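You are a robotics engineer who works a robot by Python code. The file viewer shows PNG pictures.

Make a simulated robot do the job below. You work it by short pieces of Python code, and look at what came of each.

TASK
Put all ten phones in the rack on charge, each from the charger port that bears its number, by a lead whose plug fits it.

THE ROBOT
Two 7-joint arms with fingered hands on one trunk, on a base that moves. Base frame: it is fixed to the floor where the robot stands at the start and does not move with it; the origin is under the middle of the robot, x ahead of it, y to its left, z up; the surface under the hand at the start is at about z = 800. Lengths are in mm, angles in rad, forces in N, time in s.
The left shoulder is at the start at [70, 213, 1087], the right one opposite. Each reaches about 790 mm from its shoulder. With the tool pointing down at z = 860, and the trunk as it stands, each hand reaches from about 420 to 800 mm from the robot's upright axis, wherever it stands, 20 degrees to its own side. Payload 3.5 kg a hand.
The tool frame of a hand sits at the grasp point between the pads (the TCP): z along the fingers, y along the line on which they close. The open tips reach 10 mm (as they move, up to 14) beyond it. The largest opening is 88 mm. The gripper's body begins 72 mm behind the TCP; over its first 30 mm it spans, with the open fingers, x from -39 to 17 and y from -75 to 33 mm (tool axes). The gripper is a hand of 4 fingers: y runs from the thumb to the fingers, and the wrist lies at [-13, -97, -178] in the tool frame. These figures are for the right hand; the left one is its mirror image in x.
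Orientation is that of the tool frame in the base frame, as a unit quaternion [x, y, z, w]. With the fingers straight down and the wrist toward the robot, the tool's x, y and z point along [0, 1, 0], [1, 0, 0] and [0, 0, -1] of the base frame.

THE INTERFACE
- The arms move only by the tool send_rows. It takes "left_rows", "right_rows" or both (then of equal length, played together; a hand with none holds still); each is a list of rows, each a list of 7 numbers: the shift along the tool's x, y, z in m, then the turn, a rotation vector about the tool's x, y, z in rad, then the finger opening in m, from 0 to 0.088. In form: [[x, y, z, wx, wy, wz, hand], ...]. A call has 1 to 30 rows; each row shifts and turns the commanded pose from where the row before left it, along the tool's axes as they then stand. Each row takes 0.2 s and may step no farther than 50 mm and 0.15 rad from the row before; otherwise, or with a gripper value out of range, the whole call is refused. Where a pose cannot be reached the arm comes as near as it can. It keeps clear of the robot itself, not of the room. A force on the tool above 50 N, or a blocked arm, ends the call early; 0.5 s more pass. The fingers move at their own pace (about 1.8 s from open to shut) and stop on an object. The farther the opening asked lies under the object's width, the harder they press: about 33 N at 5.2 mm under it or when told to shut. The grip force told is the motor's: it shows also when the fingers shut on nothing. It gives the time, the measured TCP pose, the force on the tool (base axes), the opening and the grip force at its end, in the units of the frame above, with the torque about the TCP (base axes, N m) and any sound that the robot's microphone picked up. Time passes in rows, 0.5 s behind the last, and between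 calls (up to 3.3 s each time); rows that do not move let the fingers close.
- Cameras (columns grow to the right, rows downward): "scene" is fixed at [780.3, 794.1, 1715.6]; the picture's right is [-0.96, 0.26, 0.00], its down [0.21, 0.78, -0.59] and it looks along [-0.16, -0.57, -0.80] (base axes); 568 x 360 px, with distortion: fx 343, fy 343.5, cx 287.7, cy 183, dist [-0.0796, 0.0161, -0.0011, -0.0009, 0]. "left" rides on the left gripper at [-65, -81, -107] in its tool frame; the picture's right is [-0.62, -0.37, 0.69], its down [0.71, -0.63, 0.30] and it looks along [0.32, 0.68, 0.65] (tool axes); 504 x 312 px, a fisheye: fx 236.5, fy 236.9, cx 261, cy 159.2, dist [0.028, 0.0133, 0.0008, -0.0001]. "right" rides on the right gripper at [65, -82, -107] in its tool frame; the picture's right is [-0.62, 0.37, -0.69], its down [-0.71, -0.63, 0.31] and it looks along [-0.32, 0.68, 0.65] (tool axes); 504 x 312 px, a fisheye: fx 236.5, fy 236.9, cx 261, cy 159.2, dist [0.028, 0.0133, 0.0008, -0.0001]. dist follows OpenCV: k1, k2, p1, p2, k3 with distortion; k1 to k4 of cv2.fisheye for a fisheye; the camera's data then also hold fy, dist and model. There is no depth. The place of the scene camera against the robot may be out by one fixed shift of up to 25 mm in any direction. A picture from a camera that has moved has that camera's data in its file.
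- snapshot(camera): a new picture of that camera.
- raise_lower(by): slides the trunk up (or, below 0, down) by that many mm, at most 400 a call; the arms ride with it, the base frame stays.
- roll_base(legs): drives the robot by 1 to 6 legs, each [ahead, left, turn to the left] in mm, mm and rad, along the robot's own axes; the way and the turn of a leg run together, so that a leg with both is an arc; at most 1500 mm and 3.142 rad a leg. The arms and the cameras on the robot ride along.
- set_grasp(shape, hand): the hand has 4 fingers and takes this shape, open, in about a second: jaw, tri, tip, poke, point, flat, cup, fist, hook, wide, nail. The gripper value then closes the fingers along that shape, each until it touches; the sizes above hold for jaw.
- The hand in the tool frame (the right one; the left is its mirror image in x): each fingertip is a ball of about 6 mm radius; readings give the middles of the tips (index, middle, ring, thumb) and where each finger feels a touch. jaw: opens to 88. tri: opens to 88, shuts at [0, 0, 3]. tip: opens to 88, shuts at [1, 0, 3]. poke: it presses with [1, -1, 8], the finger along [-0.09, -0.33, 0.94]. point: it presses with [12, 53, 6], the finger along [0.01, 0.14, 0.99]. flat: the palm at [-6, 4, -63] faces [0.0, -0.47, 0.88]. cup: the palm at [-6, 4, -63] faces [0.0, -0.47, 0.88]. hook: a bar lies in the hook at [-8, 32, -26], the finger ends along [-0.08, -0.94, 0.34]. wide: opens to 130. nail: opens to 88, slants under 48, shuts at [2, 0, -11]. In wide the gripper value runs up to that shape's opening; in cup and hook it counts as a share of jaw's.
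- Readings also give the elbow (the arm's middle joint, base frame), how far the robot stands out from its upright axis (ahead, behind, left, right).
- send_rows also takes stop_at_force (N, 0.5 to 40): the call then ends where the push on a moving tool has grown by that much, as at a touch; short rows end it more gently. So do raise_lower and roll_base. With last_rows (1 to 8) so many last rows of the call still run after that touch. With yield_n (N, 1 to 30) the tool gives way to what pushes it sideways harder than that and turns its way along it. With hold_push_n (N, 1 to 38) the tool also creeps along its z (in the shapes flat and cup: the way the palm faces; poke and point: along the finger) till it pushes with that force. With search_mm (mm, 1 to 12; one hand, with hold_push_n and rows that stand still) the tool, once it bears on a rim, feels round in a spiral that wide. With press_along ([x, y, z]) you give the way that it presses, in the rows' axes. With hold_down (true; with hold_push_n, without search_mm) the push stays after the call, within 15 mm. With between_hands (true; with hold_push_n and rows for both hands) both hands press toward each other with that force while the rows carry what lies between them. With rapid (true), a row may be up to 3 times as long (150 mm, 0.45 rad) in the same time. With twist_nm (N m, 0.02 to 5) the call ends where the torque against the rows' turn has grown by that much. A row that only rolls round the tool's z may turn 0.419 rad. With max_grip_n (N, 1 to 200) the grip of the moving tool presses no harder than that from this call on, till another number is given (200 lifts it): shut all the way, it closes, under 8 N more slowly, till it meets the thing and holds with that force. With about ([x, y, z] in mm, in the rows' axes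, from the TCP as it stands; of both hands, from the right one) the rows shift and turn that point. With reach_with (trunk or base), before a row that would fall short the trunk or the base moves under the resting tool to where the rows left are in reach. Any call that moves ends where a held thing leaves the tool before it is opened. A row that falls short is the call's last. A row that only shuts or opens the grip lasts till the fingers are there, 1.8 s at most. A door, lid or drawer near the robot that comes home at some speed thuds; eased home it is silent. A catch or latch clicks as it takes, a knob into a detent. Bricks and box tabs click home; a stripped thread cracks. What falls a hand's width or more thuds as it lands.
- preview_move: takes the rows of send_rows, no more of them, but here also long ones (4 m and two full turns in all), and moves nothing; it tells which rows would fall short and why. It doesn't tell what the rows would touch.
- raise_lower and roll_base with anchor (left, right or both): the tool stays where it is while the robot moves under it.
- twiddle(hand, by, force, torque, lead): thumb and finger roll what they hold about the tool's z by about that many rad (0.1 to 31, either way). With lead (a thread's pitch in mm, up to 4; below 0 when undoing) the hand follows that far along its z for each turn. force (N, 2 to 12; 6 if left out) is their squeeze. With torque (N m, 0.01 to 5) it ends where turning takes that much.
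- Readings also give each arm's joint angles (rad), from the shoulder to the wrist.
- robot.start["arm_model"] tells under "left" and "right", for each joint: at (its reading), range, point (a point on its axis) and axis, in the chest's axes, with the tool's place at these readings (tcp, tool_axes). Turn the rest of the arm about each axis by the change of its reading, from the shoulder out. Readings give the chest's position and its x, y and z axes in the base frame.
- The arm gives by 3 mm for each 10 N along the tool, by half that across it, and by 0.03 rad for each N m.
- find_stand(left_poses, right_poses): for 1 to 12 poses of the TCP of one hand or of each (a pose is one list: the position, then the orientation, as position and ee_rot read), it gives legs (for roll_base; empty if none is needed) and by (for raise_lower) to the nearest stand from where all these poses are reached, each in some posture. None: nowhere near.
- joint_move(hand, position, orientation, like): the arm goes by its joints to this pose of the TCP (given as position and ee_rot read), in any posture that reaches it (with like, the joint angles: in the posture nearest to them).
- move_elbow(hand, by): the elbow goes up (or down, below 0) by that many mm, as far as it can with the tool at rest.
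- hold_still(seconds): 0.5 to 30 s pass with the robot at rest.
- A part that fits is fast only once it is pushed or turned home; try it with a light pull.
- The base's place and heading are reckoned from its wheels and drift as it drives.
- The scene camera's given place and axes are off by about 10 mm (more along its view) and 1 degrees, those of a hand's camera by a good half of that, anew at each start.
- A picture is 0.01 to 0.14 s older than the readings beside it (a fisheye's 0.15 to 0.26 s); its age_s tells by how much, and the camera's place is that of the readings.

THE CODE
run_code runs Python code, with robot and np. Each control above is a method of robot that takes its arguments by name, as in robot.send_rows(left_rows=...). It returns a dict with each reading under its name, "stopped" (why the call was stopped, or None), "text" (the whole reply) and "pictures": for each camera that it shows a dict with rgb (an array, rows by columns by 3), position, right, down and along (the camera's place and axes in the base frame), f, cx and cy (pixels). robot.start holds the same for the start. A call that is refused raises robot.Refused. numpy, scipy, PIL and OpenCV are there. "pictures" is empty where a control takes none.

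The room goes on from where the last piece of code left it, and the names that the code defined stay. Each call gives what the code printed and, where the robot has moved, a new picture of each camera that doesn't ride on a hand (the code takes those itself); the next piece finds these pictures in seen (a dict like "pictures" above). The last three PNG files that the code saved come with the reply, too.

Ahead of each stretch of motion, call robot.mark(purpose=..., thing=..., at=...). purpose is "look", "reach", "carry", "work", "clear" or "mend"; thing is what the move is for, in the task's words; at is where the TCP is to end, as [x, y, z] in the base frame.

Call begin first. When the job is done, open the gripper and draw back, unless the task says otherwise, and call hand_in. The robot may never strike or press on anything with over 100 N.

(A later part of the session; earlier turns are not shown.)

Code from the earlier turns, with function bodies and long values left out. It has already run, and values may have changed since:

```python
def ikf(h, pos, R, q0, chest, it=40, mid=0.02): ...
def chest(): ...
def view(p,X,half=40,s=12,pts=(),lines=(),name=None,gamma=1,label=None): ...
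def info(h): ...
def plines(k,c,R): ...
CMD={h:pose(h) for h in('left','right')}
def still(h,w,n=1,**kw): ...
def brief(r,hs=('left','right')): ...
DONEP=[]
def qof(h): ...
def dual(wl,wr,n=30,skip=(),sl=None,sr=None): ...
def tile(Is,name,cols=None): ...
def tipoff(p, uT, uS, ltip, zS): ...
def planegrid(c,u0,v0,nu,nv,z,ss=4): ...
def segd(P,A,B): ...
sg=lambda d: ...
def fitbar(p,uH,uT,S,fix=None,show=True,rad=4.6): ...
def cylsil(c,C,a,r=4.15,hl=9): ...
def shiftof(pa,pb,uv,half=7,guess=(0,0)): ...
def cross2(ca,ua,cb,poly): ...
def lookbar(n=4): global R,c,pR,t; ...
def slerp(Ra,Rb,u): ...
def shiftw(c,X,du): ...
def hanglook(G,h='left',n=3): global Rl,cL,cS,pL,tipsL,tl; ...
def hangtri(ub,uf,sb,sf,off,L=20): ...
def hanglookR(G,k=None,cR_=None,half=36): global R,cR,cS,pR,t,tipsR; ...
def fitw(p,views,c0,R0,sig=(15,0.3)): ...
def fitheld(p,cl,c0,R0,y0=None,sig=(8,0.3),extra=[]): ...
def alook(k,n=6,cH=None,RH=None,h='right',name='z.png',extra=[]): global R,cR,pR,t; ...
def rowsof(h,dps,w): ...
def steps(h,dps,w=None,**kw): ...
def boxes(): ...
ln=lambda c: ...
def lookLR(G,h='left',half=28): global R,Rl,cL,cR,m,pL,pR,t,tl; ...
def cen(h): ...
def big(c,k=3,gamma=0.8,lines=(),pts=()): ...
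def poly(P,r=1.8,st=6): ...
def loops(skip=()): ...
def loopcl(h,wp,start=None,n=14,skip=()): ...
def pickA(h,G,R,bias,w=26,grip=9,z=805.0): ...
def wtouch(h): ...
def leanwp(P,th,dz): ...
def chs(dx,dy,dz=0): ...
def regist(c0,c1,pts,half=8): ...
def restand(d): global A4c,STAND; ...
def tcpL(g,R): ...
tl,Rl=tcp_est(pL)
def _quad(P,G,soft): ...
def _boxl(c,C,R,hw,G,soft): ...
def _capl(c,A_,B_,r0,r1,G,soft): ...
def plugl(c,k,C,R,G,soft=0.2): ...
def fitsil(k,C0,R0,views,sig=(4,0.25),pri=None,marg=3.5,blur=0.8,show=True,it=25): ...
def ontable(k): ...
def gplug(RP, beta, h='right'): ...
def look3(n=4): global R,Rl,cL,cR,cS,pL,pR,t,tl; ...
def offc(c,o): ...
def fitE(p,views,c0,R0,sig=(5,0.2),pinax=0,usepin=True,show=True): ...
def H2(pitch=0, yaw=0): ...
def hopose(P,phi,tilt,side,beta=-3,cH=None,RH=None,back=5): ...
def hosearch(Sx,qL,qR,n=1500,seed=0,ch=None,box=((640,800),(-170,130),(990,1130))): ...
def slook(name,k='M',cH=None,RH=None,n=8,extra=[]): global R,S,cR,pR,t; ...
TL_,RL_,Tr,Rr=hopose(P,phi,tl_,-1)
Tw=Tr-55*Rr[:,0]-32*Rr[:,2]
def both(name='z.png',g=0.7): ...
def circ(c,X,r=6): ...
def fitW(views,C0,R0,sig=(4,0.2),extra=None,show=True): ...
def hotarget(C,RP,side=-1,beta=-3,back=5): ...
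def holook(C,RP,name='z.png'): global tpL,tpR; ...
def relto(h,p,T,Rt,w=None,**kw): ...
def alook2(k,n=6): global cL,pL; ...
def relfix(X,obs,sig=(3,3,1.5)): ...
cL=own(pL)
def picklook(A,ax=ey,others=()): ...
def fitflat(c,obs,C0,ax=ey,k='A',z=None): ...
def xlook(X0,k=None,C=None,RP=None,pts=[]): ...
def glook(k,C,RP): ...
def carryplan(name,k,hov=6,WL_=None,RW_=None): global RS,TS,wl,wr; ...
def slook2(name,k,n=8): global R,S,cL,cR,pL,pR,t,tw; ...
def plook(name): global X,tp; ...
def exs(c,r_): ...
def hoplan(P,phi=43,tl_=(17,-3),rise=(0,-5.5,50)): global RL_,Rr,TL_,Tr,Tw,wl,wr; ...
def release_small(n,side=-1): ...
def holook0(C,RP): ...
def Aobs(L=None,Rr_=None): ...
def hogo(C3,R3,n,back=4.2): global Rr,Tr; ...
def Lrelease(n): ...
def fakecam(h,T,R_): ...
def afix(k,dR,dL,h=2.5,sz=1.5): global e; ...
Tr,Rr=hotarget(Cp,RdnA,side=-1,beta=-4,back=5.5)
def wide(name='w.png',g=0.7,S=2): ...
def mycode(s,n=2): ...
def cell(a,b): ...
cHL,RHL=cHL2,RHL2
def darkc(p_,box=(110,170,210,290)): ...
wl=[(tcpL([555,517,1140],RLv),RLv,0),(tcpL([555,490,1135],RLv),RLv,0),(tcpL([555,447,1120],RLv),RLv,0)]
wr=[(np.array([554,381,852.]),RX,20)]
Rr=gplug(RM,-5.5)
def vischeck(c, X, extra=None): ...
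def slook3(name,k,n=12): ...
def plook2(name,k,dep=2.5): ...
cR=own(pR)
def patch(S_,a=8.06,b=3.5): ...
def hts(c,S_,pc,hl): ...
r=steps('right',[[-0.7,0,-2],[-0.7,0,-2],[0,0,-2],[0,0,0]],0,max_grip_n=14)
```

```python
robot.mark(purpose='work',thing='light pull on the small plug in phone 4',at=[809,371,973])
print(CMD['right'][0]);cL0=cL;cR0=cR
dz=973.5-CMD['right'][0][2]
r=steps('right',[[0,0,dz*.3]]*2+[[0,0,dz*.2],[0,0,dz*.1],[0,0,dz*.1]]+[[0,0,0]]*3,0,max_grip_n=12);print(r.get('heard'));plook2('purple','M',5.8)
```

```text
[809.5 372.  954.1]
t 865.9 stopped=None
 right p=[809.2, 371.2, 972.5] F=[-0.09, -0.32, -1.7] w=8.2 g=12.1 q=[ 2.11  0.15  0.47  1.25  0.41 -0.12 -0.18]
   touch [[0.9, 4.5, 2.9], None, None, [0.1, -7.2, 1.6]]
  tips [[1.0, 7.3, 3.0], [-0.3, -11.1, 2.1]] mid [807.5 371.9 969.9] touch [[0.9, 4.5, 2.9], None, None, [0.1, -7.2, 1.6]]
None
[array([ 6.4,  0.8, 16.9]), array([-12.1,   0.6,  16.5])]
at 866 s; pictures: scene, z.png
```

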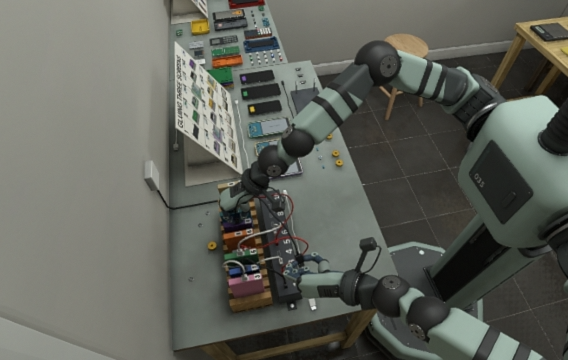

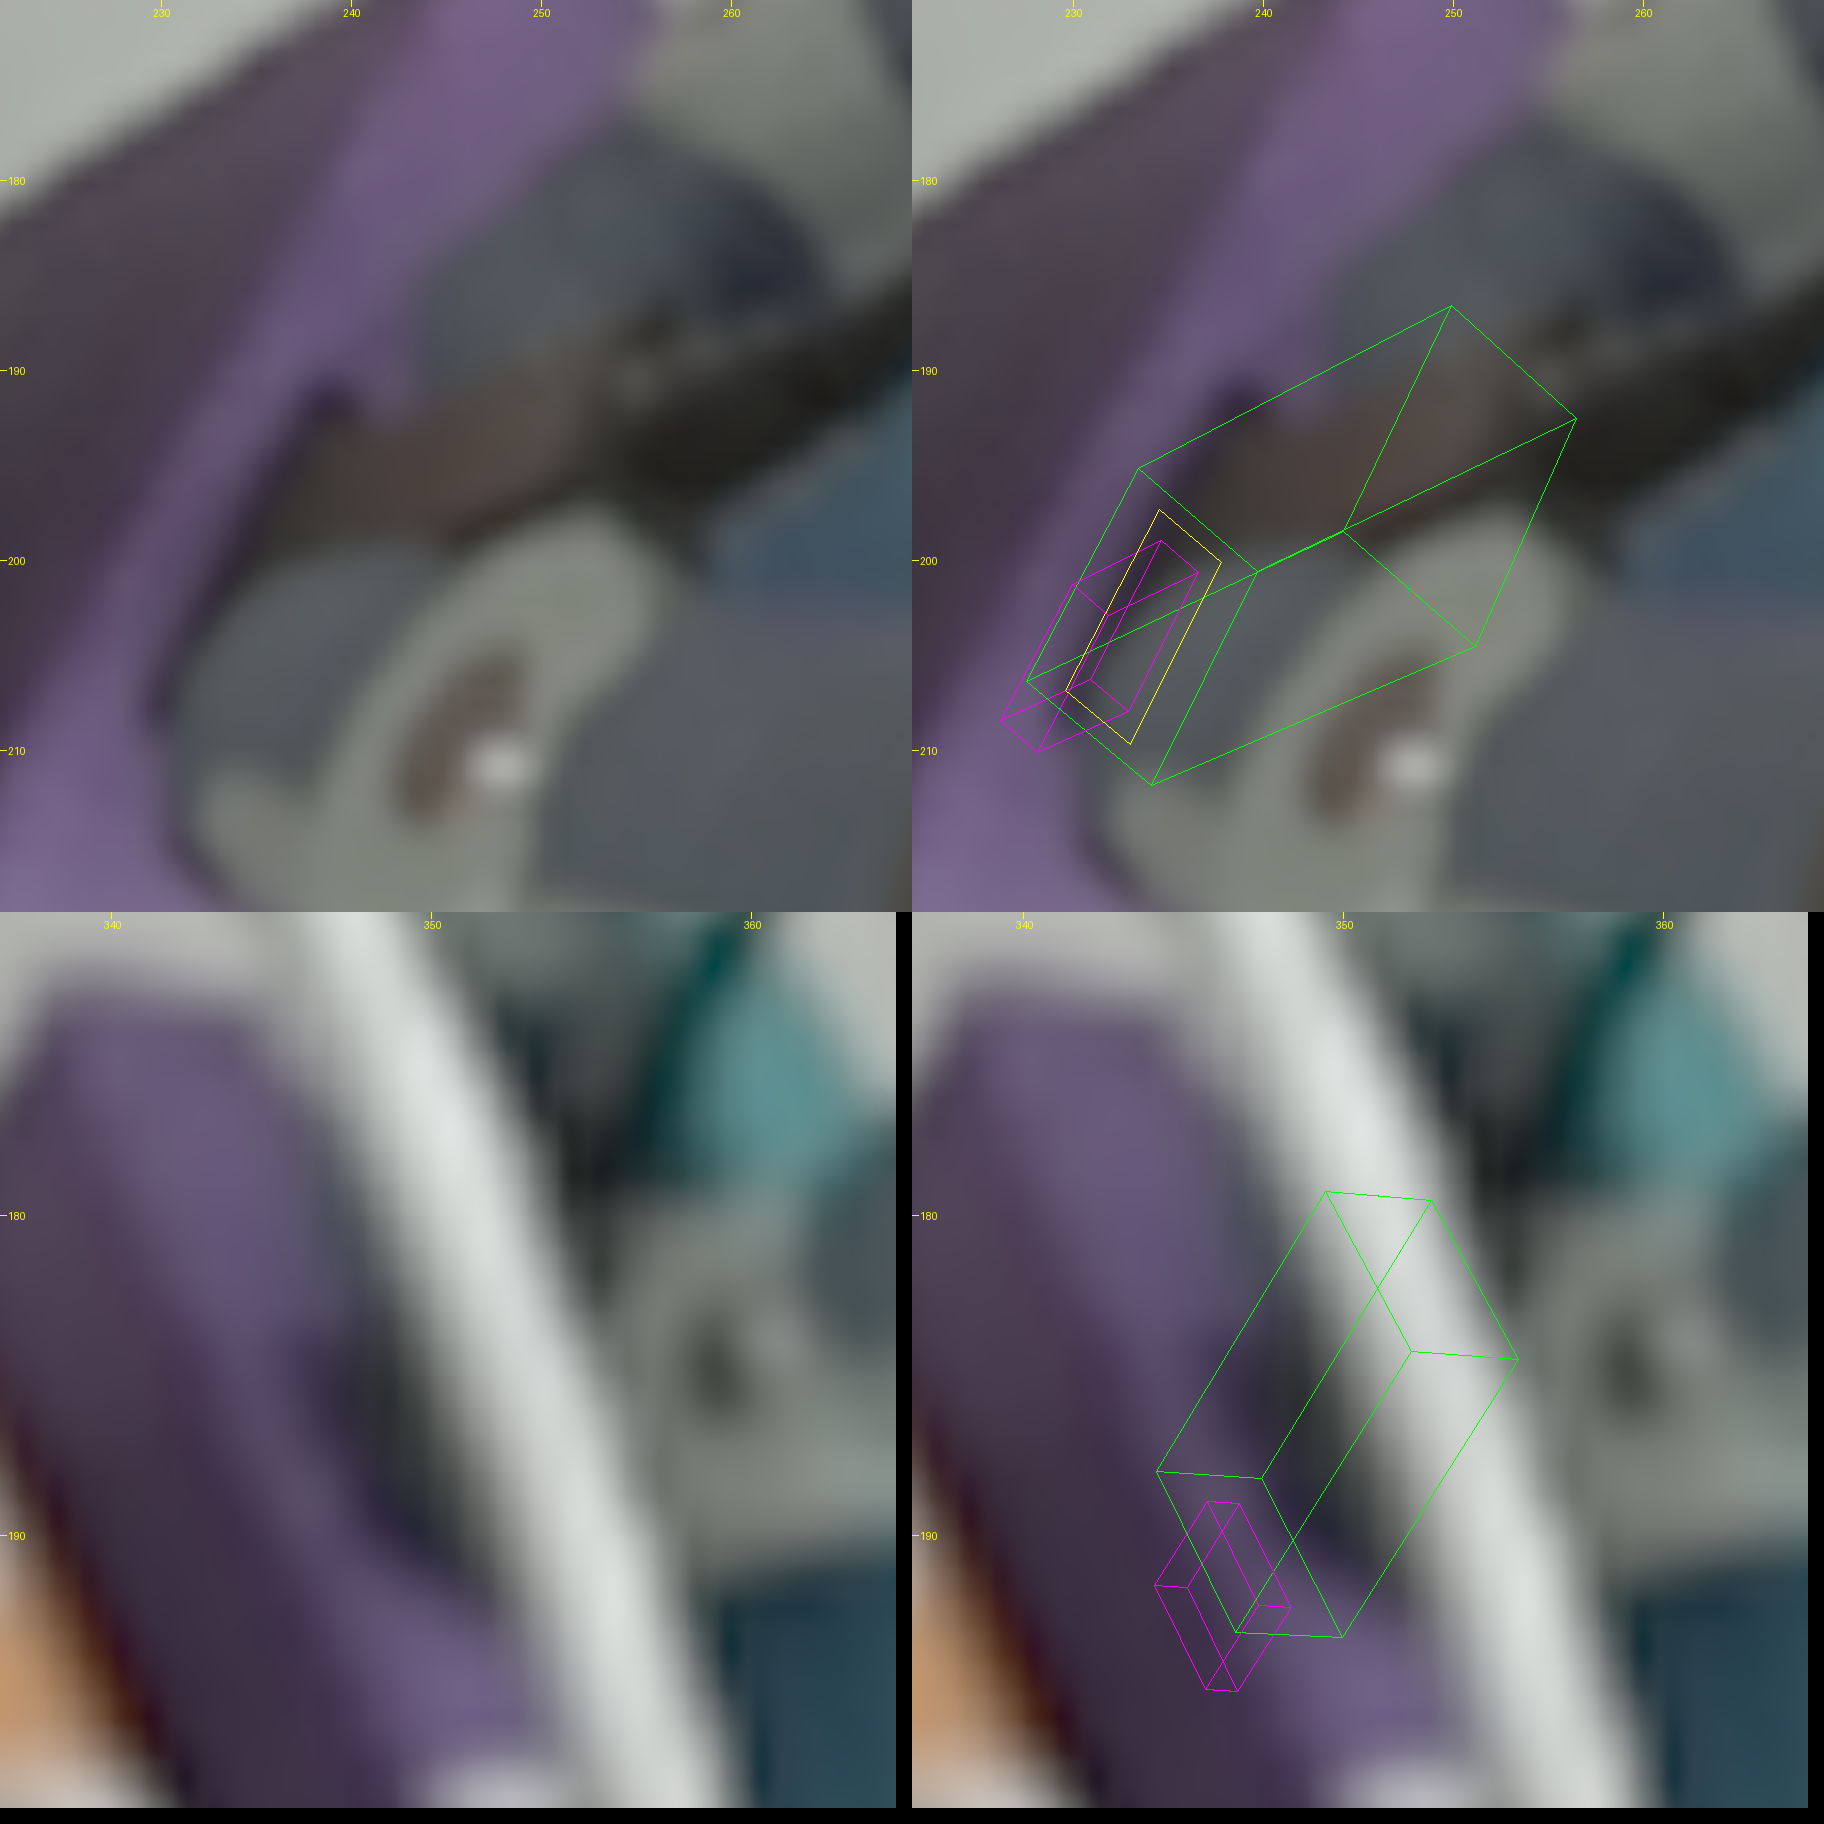

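```python
robot.mark(purpose='work',thing='small plug into phone 4',at=[809,371,962])
r=steps('right',[[0,0,-3]]*3+[[-0.2,0,-2.5]]*2+[[0,0,-2.5]]*4+[[0,0,0]]*2,0,max_grip_n=17);print(r.get('heard'));plook2('purple','M',5.8)
```

```text
t 868.2 stopped=None
 right p=[810.8, 370.4, 962.3] F=[-2.44, -0.42, 18.85] w=6.4 g=16.8 q=[ 2.07  0.14  0.47  1.23  0.39 -0.1  -0.17]
   touch [[1.6, 5.2, 3.0], None, None, [0.2, -8.1, 4.1]]
  tips [[1.0, 7.3, 3.0], [-0.3, -10.8, 1.9]] mid [809.3 371.1 959.8] touch [[1.6, 5.2, 3.0], None, None, [0.2, -8.1, 4.1]]
None
[array([7.7, 1. , 6.2]), array([-10.4,   0.8,   5.8])]
at 868 s; pictures: scene, z.png
```

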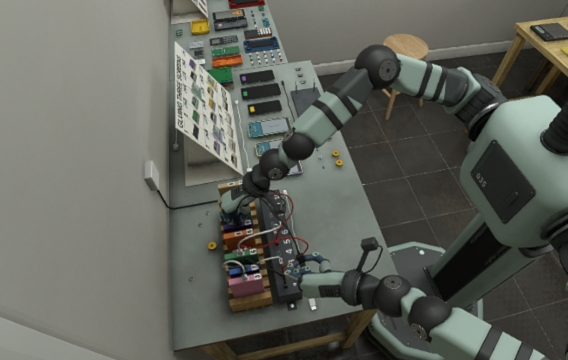

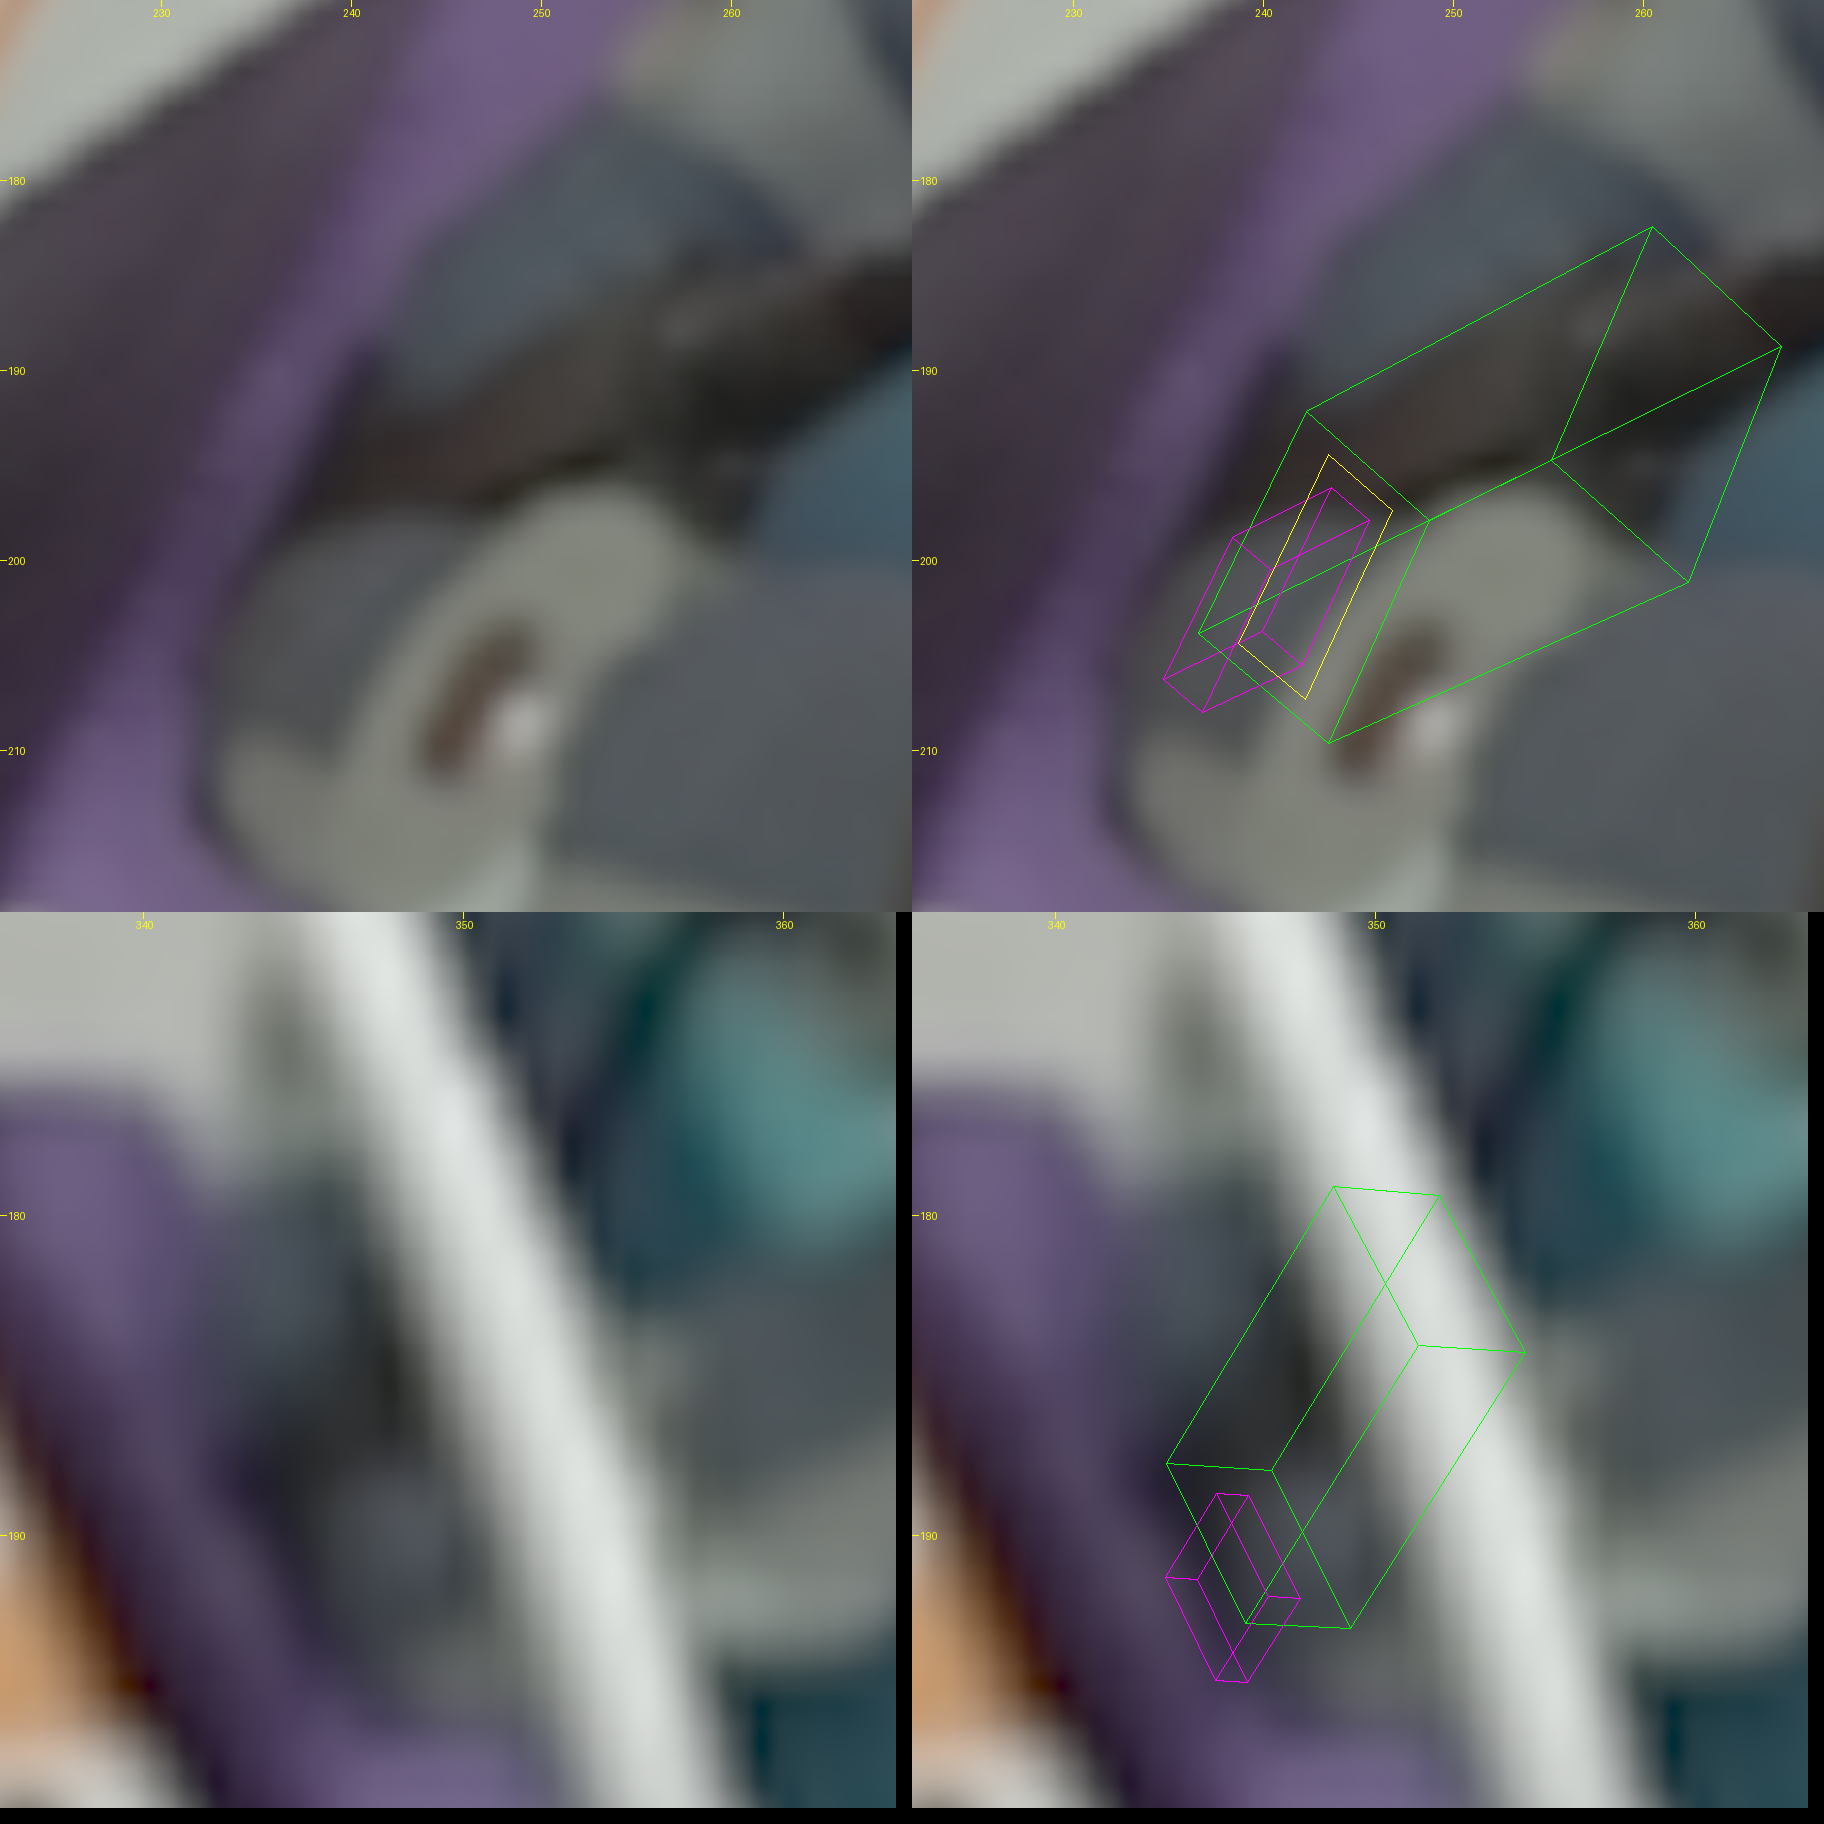

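```python
DONEP.append('purple')
tile([view(cL,(265,197),30,28,gamma=0.5,lines=plines('A',tl+Rl@cHL,Rl@RHL))],'z.png',1)
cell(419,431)
```

```text
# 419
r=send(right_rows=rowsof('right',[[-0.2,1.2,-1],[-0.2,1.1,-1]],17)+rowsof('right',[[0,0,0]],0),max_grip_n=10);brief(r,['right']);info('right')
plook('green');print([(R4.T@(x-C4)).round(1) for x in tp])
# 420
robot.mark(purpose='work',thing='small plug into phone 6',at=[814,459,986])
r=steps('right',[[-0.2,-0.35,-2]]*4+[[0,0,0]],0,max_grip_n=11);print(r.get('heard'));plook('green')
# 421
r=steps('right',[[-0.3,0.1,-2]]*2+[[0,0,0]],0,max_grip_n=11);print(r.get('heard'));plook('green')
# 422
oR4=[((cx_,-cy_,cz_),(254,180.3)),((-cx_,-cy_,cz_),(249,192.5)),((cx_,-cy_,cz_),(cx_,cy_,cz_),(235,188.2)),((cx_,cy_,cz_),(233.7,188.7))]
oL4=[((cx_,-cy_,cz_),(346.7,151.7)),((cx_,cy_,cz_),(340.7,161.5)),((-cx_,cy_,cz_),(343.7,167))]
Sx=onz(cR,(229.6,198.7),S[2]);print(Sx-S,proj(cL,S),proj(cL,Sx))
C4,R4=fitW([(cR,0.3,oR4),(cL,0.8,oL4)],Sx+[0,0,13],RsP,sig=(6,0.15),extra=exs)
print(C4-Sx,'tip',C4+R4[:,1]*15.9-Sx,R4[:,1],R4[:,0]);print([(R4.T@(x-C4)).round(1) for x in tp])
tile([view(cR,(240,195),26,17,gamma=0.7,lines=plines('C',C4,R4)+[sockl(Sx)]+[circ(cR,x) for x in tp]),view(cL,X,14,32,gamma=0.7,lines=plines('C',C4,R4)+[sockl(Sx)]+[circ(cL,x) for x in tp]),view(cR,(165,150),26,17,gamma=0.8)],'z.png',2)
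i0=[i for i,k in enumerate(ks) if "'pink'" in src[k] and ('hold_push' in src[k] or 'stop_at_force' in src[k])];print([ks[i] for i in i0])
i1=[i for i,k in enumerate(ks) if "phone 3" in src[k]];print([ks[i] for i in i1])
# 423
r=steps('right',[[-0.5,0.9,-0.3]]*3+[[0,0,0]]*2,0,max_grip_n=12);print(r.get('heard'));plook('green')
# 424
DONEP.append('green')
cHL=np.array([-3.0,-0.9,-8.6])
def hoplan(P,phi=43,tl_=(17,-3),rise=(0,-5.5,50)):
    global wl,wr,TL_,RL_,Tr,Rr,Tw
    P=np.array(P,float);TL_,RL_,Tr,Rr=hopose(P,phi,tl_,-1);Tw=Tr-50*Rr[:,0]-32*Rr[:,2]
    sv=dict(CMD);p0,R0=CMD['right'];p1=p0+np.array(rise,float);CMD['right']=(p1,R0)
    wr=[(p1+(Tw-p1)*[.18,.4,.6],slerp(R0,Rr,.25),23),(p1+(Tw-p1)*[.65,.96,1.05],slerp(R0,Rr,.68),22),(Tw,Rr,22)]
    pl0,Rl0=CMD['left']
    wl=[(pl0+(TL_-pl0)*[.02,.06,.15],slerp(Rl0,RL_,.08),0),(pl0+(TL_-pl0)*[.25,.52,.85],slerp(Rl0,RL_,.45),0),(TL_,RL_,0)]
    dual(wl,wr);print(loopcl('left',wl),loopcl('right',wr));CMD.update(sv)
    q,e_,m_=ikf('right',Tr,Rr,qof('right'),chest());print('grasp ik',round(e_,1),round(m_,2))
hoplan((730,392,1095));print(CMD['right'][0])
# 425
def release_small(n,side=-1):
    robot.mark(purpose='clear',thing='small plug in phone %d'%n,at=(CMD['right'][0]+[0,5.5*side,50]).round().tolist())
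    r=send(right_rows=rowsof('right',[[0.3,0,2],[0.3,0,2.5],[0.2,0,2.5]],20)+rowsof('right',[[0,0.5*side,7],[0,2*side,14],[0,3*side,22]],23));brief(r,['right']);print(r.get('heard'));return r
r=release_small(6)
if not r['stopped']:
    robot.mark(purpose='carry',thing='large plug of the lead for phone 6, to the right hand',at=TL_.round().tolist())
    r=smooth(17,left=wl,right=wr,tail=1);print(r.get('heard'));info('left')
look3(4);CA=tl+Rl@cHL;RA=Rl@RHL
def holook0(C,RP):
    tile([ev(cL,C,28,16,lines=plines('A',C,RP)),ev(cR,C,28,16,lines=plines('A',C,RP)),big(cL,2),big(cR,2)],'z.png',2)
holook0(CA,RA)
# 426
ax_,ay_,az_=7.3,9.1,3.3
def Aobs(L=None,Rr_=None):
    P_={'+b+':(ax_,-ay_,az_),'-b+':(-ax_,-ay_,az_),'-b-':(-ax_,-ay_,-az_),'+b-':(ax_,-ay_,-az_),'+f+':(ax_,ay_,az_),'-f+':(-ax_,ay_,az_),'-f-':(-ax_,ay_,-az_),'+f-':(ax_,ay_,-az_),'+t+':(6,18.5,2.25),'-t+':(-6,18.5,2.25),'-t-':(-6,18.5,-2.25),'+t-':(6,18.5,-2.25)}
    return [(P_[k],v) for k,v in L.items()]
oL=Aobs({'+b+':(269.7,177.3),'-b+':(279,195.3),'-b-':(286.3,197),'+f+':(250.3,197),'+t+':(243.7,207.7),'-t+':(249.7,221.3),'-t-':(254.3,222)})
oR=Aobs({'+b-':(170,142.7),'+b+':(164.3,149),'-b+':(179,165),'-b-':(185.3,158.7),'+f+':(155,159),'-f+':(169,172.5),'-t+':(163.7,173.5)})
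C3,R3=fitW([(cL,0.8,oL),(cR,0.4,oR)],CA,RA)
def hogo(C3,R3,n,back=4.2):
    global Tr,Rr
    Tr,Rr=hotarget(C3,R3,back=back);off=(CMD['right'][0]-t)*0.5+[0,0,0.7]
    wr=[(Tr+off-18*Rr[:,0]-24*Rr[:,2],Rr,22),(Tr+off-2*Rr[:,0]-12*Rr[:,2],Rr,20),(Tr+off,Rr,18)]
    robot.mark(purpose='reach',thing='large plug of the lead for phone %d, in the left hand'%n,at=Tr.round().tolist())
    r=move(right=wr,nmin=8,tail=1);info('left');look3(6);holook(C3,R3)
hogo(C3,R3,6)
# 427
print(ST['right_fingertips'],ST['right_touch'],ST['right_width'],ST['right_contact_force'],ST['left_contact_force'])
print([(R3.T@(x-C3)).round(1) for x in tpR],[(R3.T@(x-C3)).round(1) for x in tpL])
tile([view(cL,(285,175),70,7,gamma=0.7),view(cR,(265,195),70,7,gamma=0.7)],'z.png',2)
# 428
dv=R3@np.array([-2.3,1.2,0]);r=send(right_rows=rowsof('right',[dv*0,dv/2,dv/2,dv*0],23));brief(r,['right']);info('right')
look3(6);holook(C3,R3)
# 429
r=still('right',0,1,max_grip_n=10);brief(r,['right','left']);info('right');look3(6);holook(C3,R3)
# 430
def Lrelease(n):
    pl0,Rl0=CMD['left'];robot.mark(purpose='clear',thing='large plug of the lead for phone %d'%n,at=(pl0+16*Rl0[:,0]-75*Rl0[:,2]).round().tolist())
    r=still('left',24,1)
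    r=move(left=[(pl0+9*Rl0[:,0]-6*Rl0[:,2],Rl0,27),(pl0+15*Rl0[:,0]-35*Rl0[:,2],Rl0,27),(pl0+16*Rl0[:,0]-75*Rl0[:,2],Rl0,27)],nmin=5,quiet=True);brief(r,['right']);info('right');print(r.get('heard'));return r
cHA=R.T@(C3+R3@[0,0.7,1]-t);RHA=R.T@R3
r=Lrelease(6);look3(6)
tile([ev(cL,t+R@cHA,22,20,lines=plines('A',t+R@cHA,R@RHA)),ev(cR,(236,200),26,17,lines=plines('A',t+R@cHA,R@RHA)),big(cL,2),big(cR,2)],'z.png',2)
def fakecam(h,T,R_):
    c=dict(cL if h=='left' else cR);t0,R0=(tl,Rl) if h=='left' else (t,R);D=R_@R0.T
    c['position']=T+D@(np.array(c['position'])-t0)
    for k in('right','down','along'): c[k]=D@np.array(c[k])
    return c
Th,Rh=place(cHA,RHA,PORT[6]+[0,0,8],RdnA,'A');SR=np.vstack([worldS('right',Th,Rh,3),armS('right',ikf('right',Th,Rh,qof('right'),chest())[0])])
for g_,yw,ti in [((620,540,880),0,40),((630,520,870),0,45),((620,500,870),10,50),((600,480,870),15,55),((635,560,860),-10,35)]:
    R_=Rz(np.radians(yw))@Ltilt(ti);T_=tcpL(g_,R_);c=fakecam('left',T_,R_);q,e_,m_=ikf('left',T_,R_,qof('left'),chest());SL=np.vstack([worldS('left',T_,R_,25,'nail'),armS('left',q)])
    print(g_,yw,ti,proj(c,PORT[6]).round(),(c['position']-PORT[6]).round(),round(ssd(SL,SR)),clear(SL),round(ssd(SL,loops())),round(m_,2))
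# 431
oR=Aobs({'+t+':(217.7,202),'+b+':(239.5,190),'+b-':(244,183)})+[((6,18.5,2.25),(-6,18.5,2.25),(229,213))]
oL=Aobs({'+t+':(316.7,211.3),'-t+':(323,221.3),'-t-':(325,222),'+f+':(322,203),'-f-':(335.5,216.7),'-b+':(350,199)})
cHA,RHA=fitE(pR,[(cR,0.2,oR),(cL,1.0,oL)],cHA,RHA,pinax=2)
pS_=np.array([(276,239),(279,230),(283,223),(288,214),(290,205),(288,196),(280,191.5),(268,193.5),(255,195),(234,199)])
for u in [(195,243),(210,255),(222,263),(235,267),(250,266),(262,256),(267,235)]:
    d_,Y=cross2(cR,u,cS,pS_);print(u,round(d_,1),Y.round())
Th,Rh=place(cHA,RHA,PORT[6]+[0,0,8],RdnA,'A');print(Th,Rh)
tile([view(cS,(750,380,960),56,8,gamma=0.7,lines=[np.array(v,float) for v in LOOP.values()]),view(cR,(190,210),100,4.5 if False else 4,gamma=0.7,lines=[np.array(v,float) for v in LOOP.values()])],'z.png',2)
at 868 s; pictures: z.png
```

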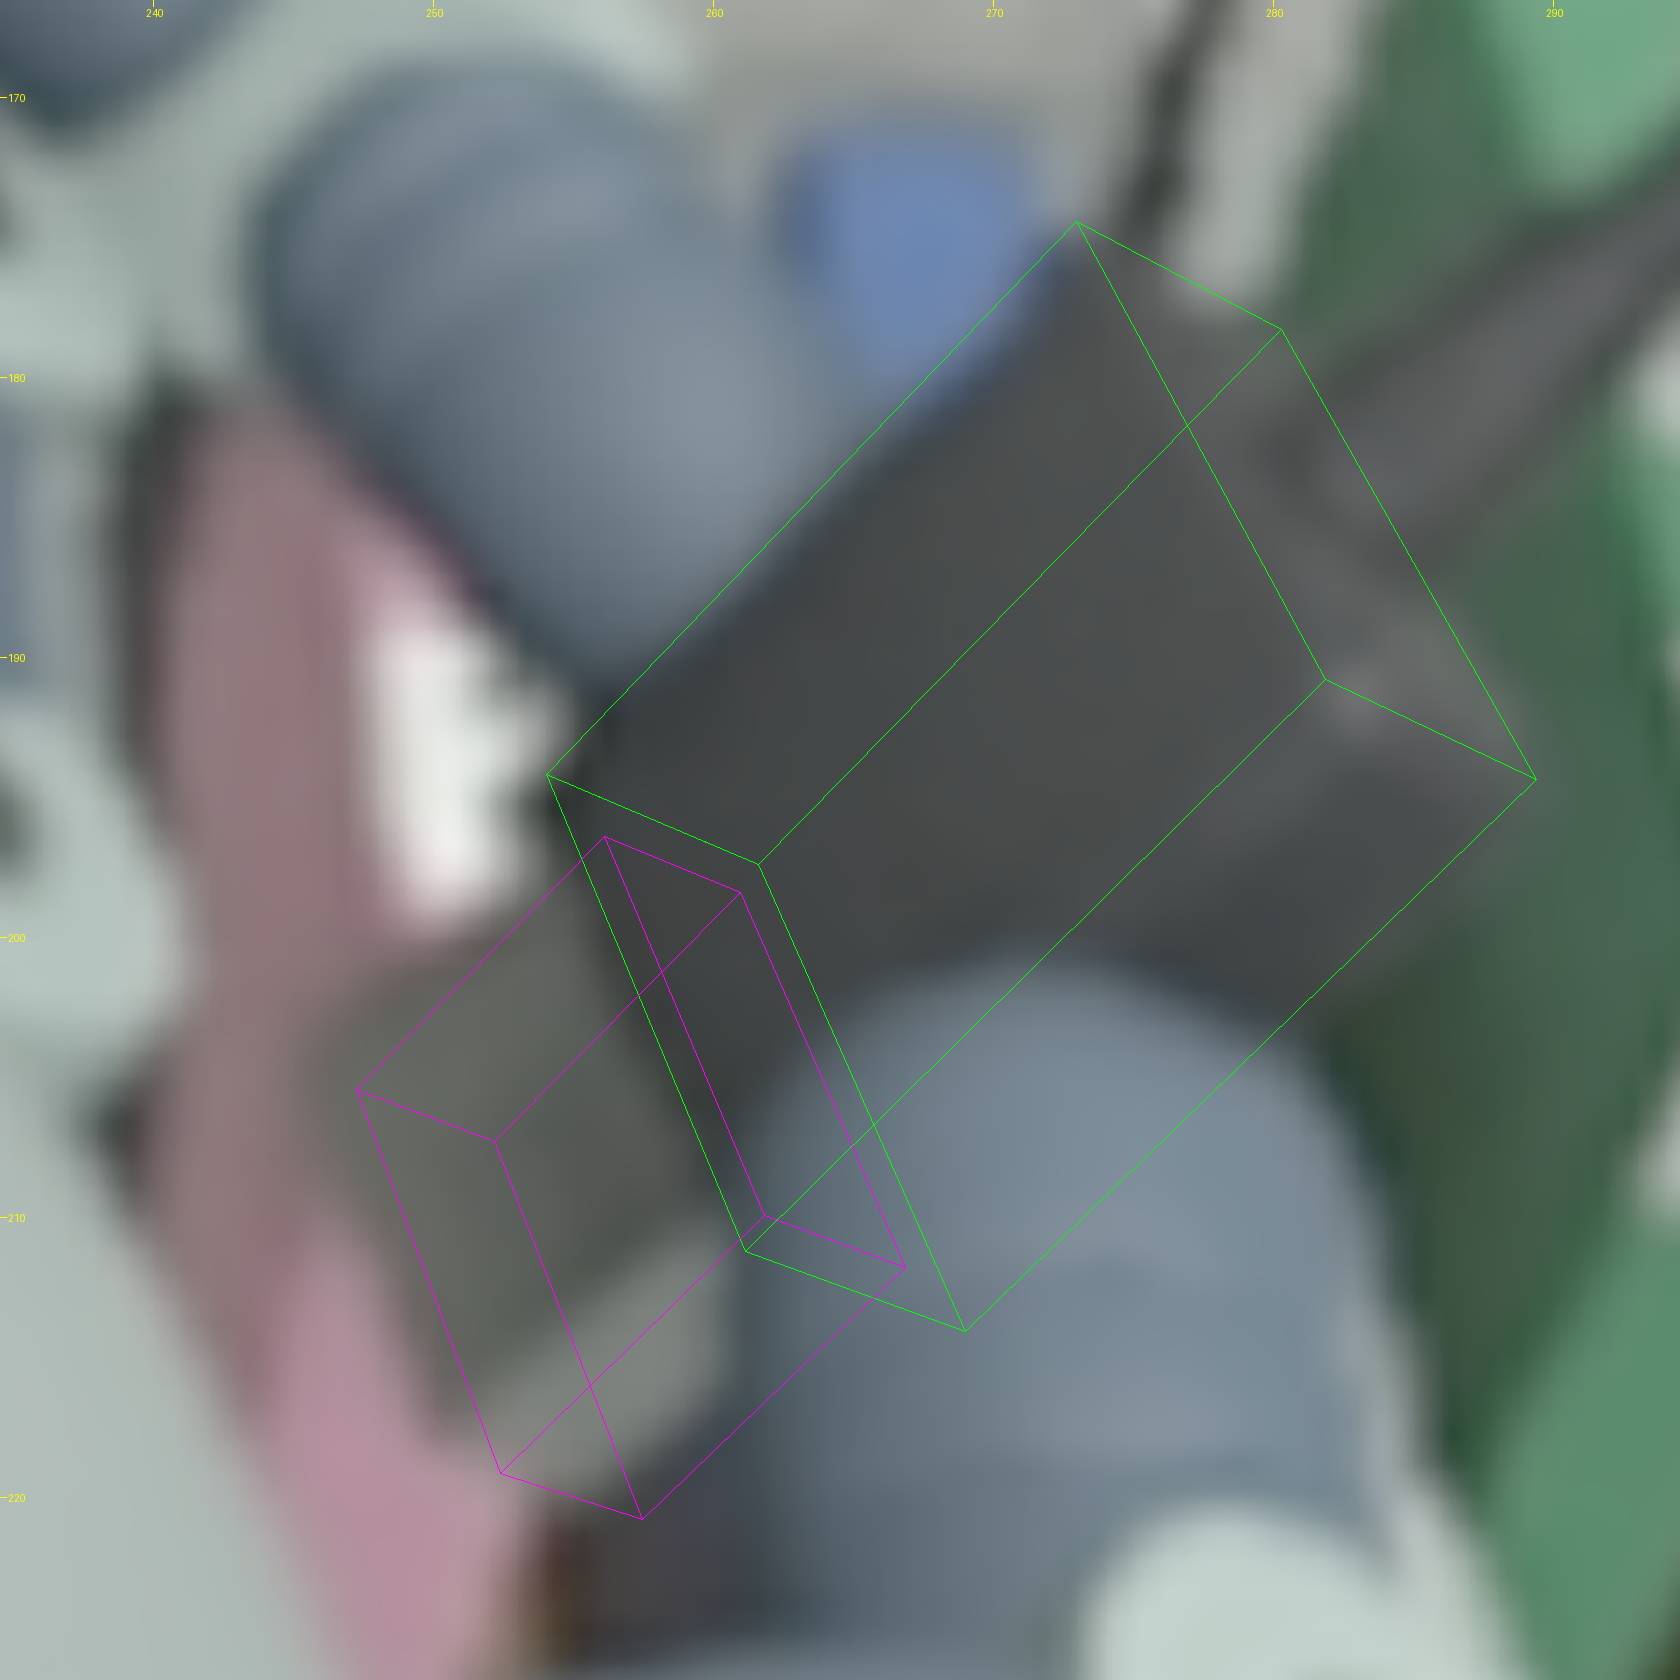

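```python
r=steps('right',[[-1,0,0],[-1,0,0],[-0.8,0,0],[0,1.2,0],[0,0,0],[0,-1.2,0],[0,-1.2,0],[0,0,0],[0,0.8,0],[0,0,0],[0,0,0]],0,max_grip_n=17);print(r.get('heard'),r['right_wrist_torque']);plook2('purple','M',5.8)
```

```text
t 870.5 stopped=None
 right p=[810.4, 370.1, 962.1] F=[0.71, -0.03, 18.58] w=6.7 g=16.7 q=[ 2.08  0.15  0.47  1.25  0.39 -0.09 -0.17]
   touch [[1.0, 4.9, 2.9], None, None, [0.4, -6.6, 4.4]]
  tips [[1.4, 7.7, 3.7], [0.1, -8.9, 1.6]] mid [810.1 371.1 959.5] touch [[1.0, 4.9, 2.9], None, None, [0.4, -6.6, 4.4]]
None [0.01, 0.06, 0.01]
[array([7.8, 1.2, 5.7]), array([-8.9,  0.9,  6.4])]
at 871 s; pictures: scene, z.png
```

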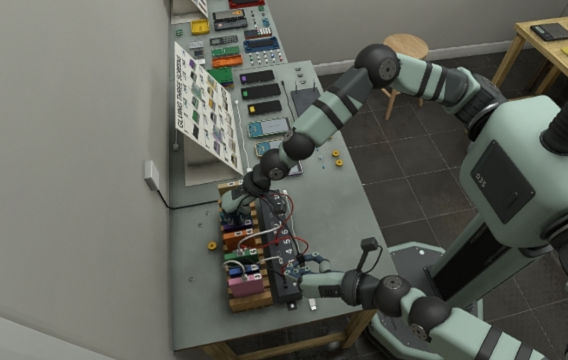

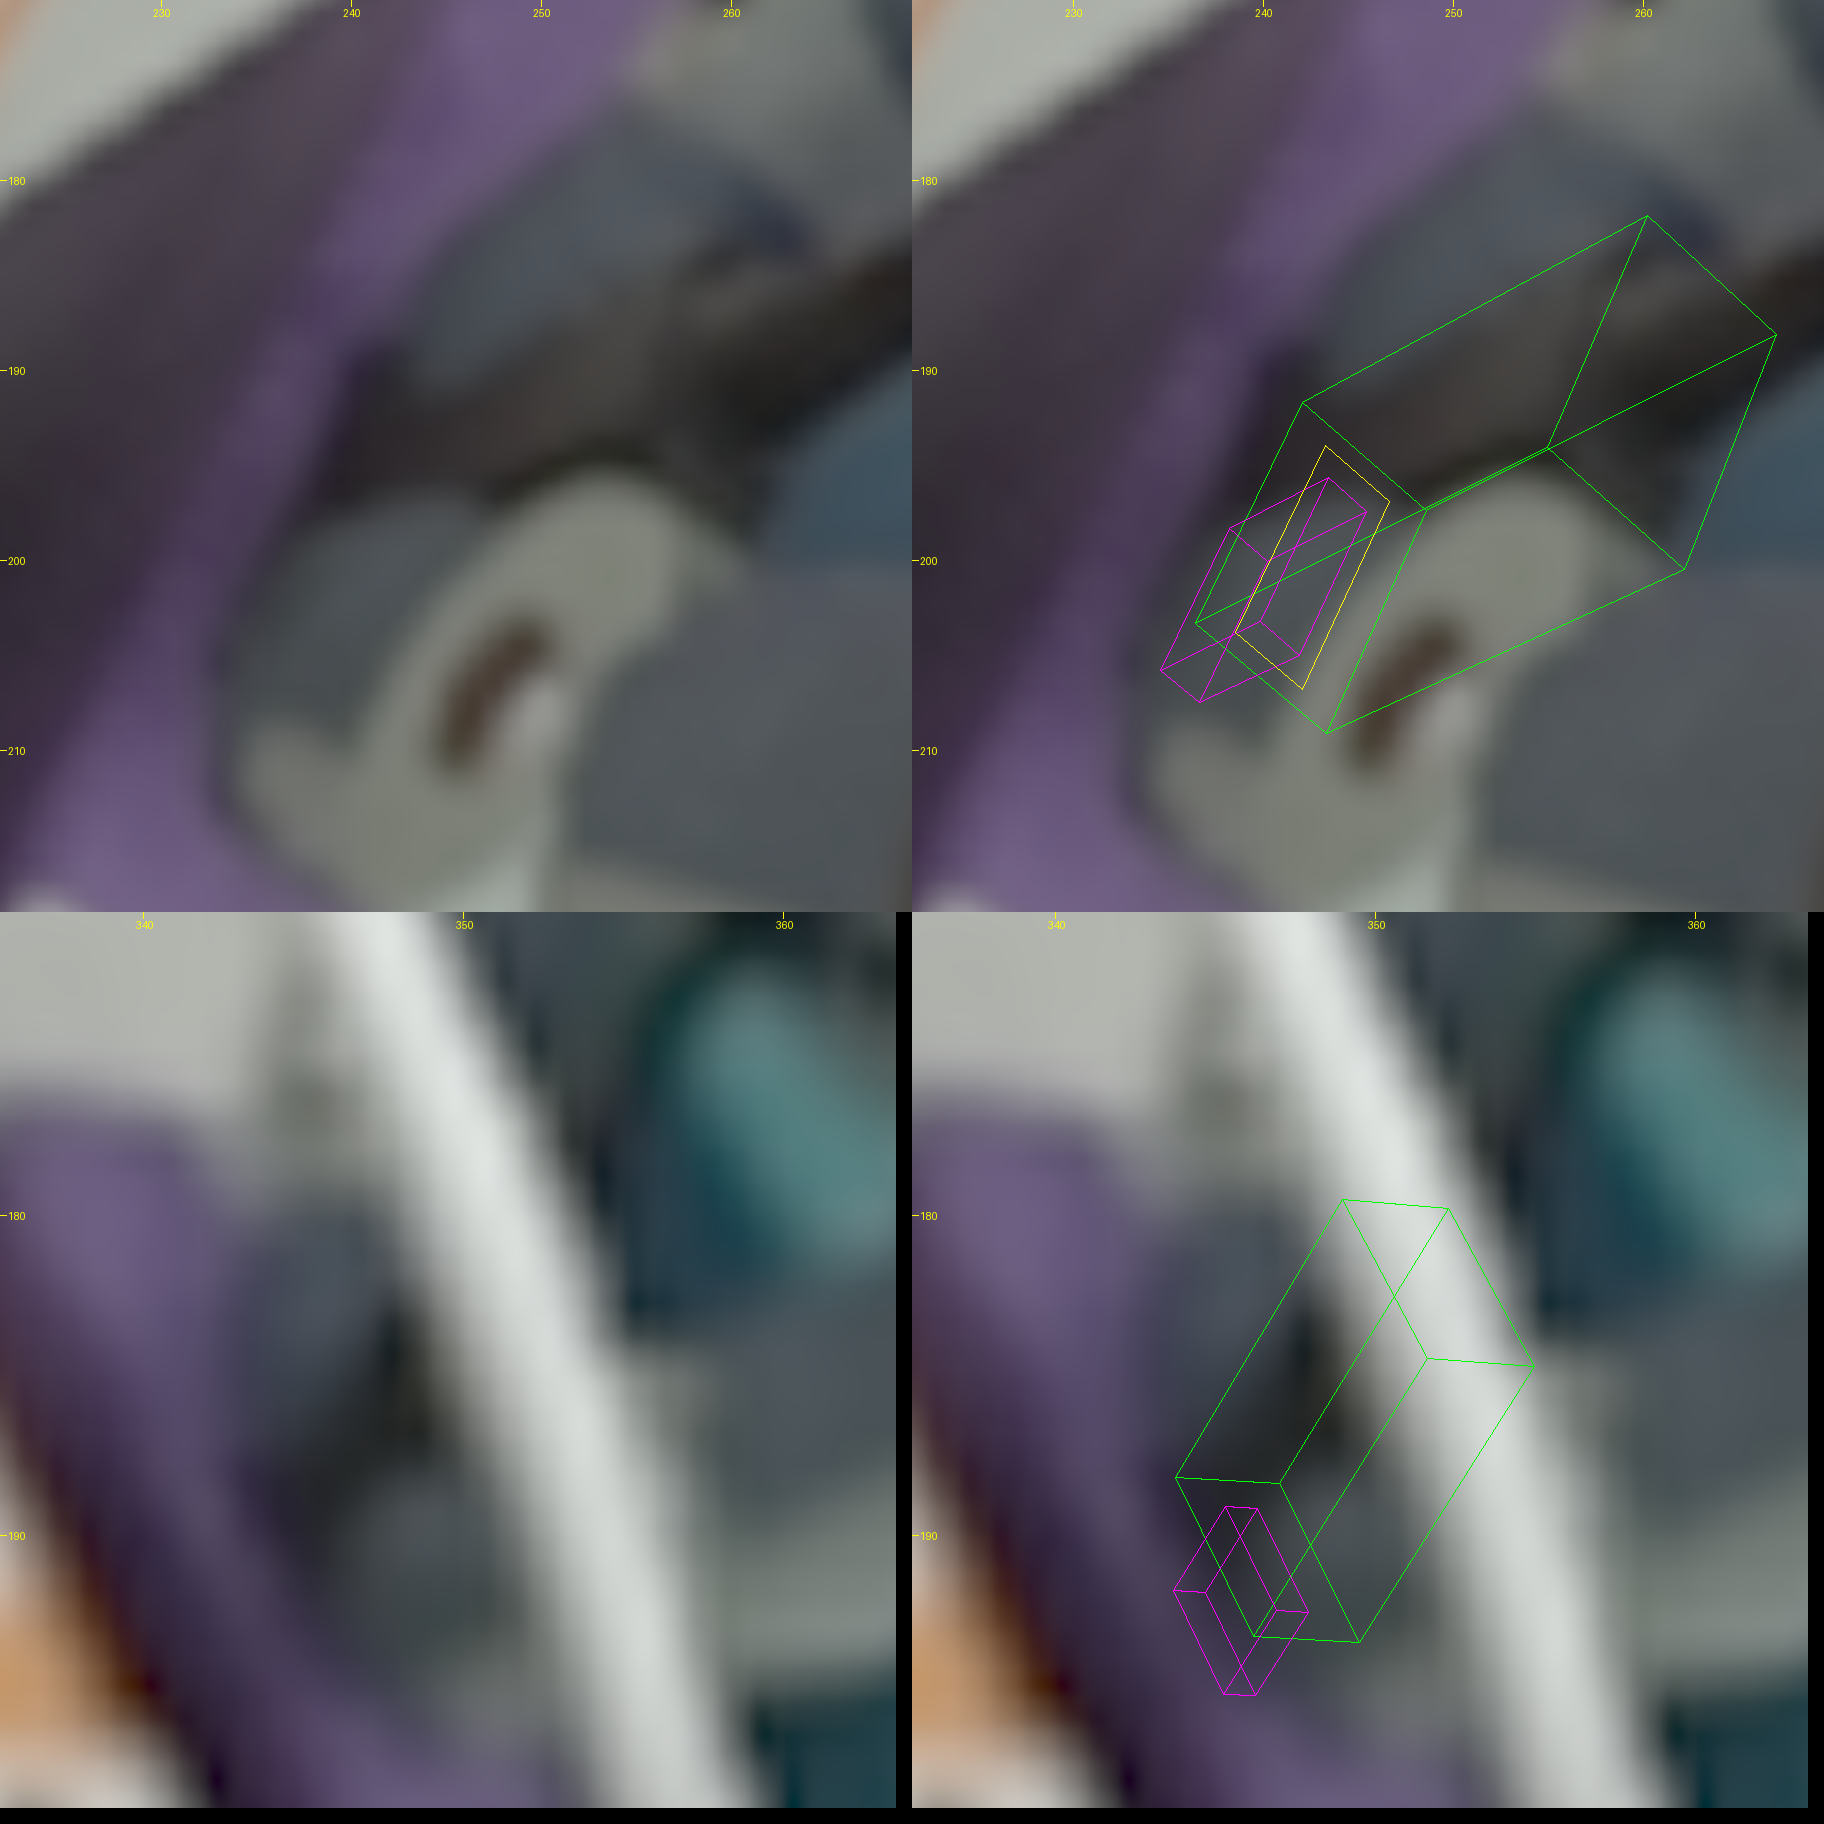

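```python
cHL=np.array([-5.8,-0.8,-7.8]);RHL=np.array([[0,1,0],[1,0,0],[0,0,-1.]])
def hoplan2(P,mid,phi=43,tl_=(17,-3),rise=(0,-5.5,57)):
    global wl,wr,TL_,RL_,Tr,Rr,Tw
    P=np.array(P,float);TL_,RL_,Tr,Rr=hopose(P,phi,tl_,-1);Tw=Tr-50*Rr[:,0]-32*Rr[:,2]
    sv=dict(CMD);p0,R0=CMD['right'];p1=p0+np.array(rise,float);CMD['right']=(p1,R0)
    wr=[(p1+(Tw-p1)*[.18,.4,.6],slerp(R0,Rr,.25),23),(p1+(Tw-p1)*[.65,.96,1.05],slerp(R0,Rr,.68),22),(Tw,Rr,22)]
    pl0,Rl0=CMD['left']
    wl=[(np.array(m_,float),slerp(Rl0,RL_,u),0) for m_,u in mid]+[(TL_,RL_,0)]
    dual(wl,wr);print(loopcl('left',wl),loopcl('right',wr));CMD.update(sv)
    q,e_,m_=ikf('right',Tr,Rr,qof('right'),chest());print('grasp ik',round(e_,1),round(m_,2),TL_.round(),Tw.round())
hoplan2((727,303,1088),[((692,520,1085),.08),((690,440,1115),.4),((712,350,1105),.8)])
print(Rr,RL_)
```

```text
mutual 30 at 30; dist [211. 209. 198. 183. 167. 147. 128. 112.  86.  70.  68.]
  left clear 105.7 ('teal', 1.0) ikerr 0.0 margin 0.15 [ 1.71 -0.25  1.21  1.22  0.41  1.18  0.47]
  right clear 16.4 ('Ppurple', 0.0) ikerr 0.0 margin 0.35 [ 2.62  0.42  0.5   1.63  0.91 -0.37  0.4 ]
[73, 63, 55, 45, 42, 48, 50, 45, 47, 47, 52, 56, 65, 56] [43, 39, 43, 52, 66, 75, 86, 98, 111, 125, 126, 125, 125, 125]
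grasp ik 0.0 0.52 [ 734.  296. 1084.] [ 687.  256. 1114.]
[[ 0.75  0.66  0.09]
 [ 0.6  -0.73  0.32]
 [ 0.28 -0.19 -0.94]] [[ 0.05  0.75  0.66]
 [ 0.29  0.62 -0.73]
 [-0.95  0.23 -0.19]]
at 871 s; pictures: none, as the robot has not moved
```

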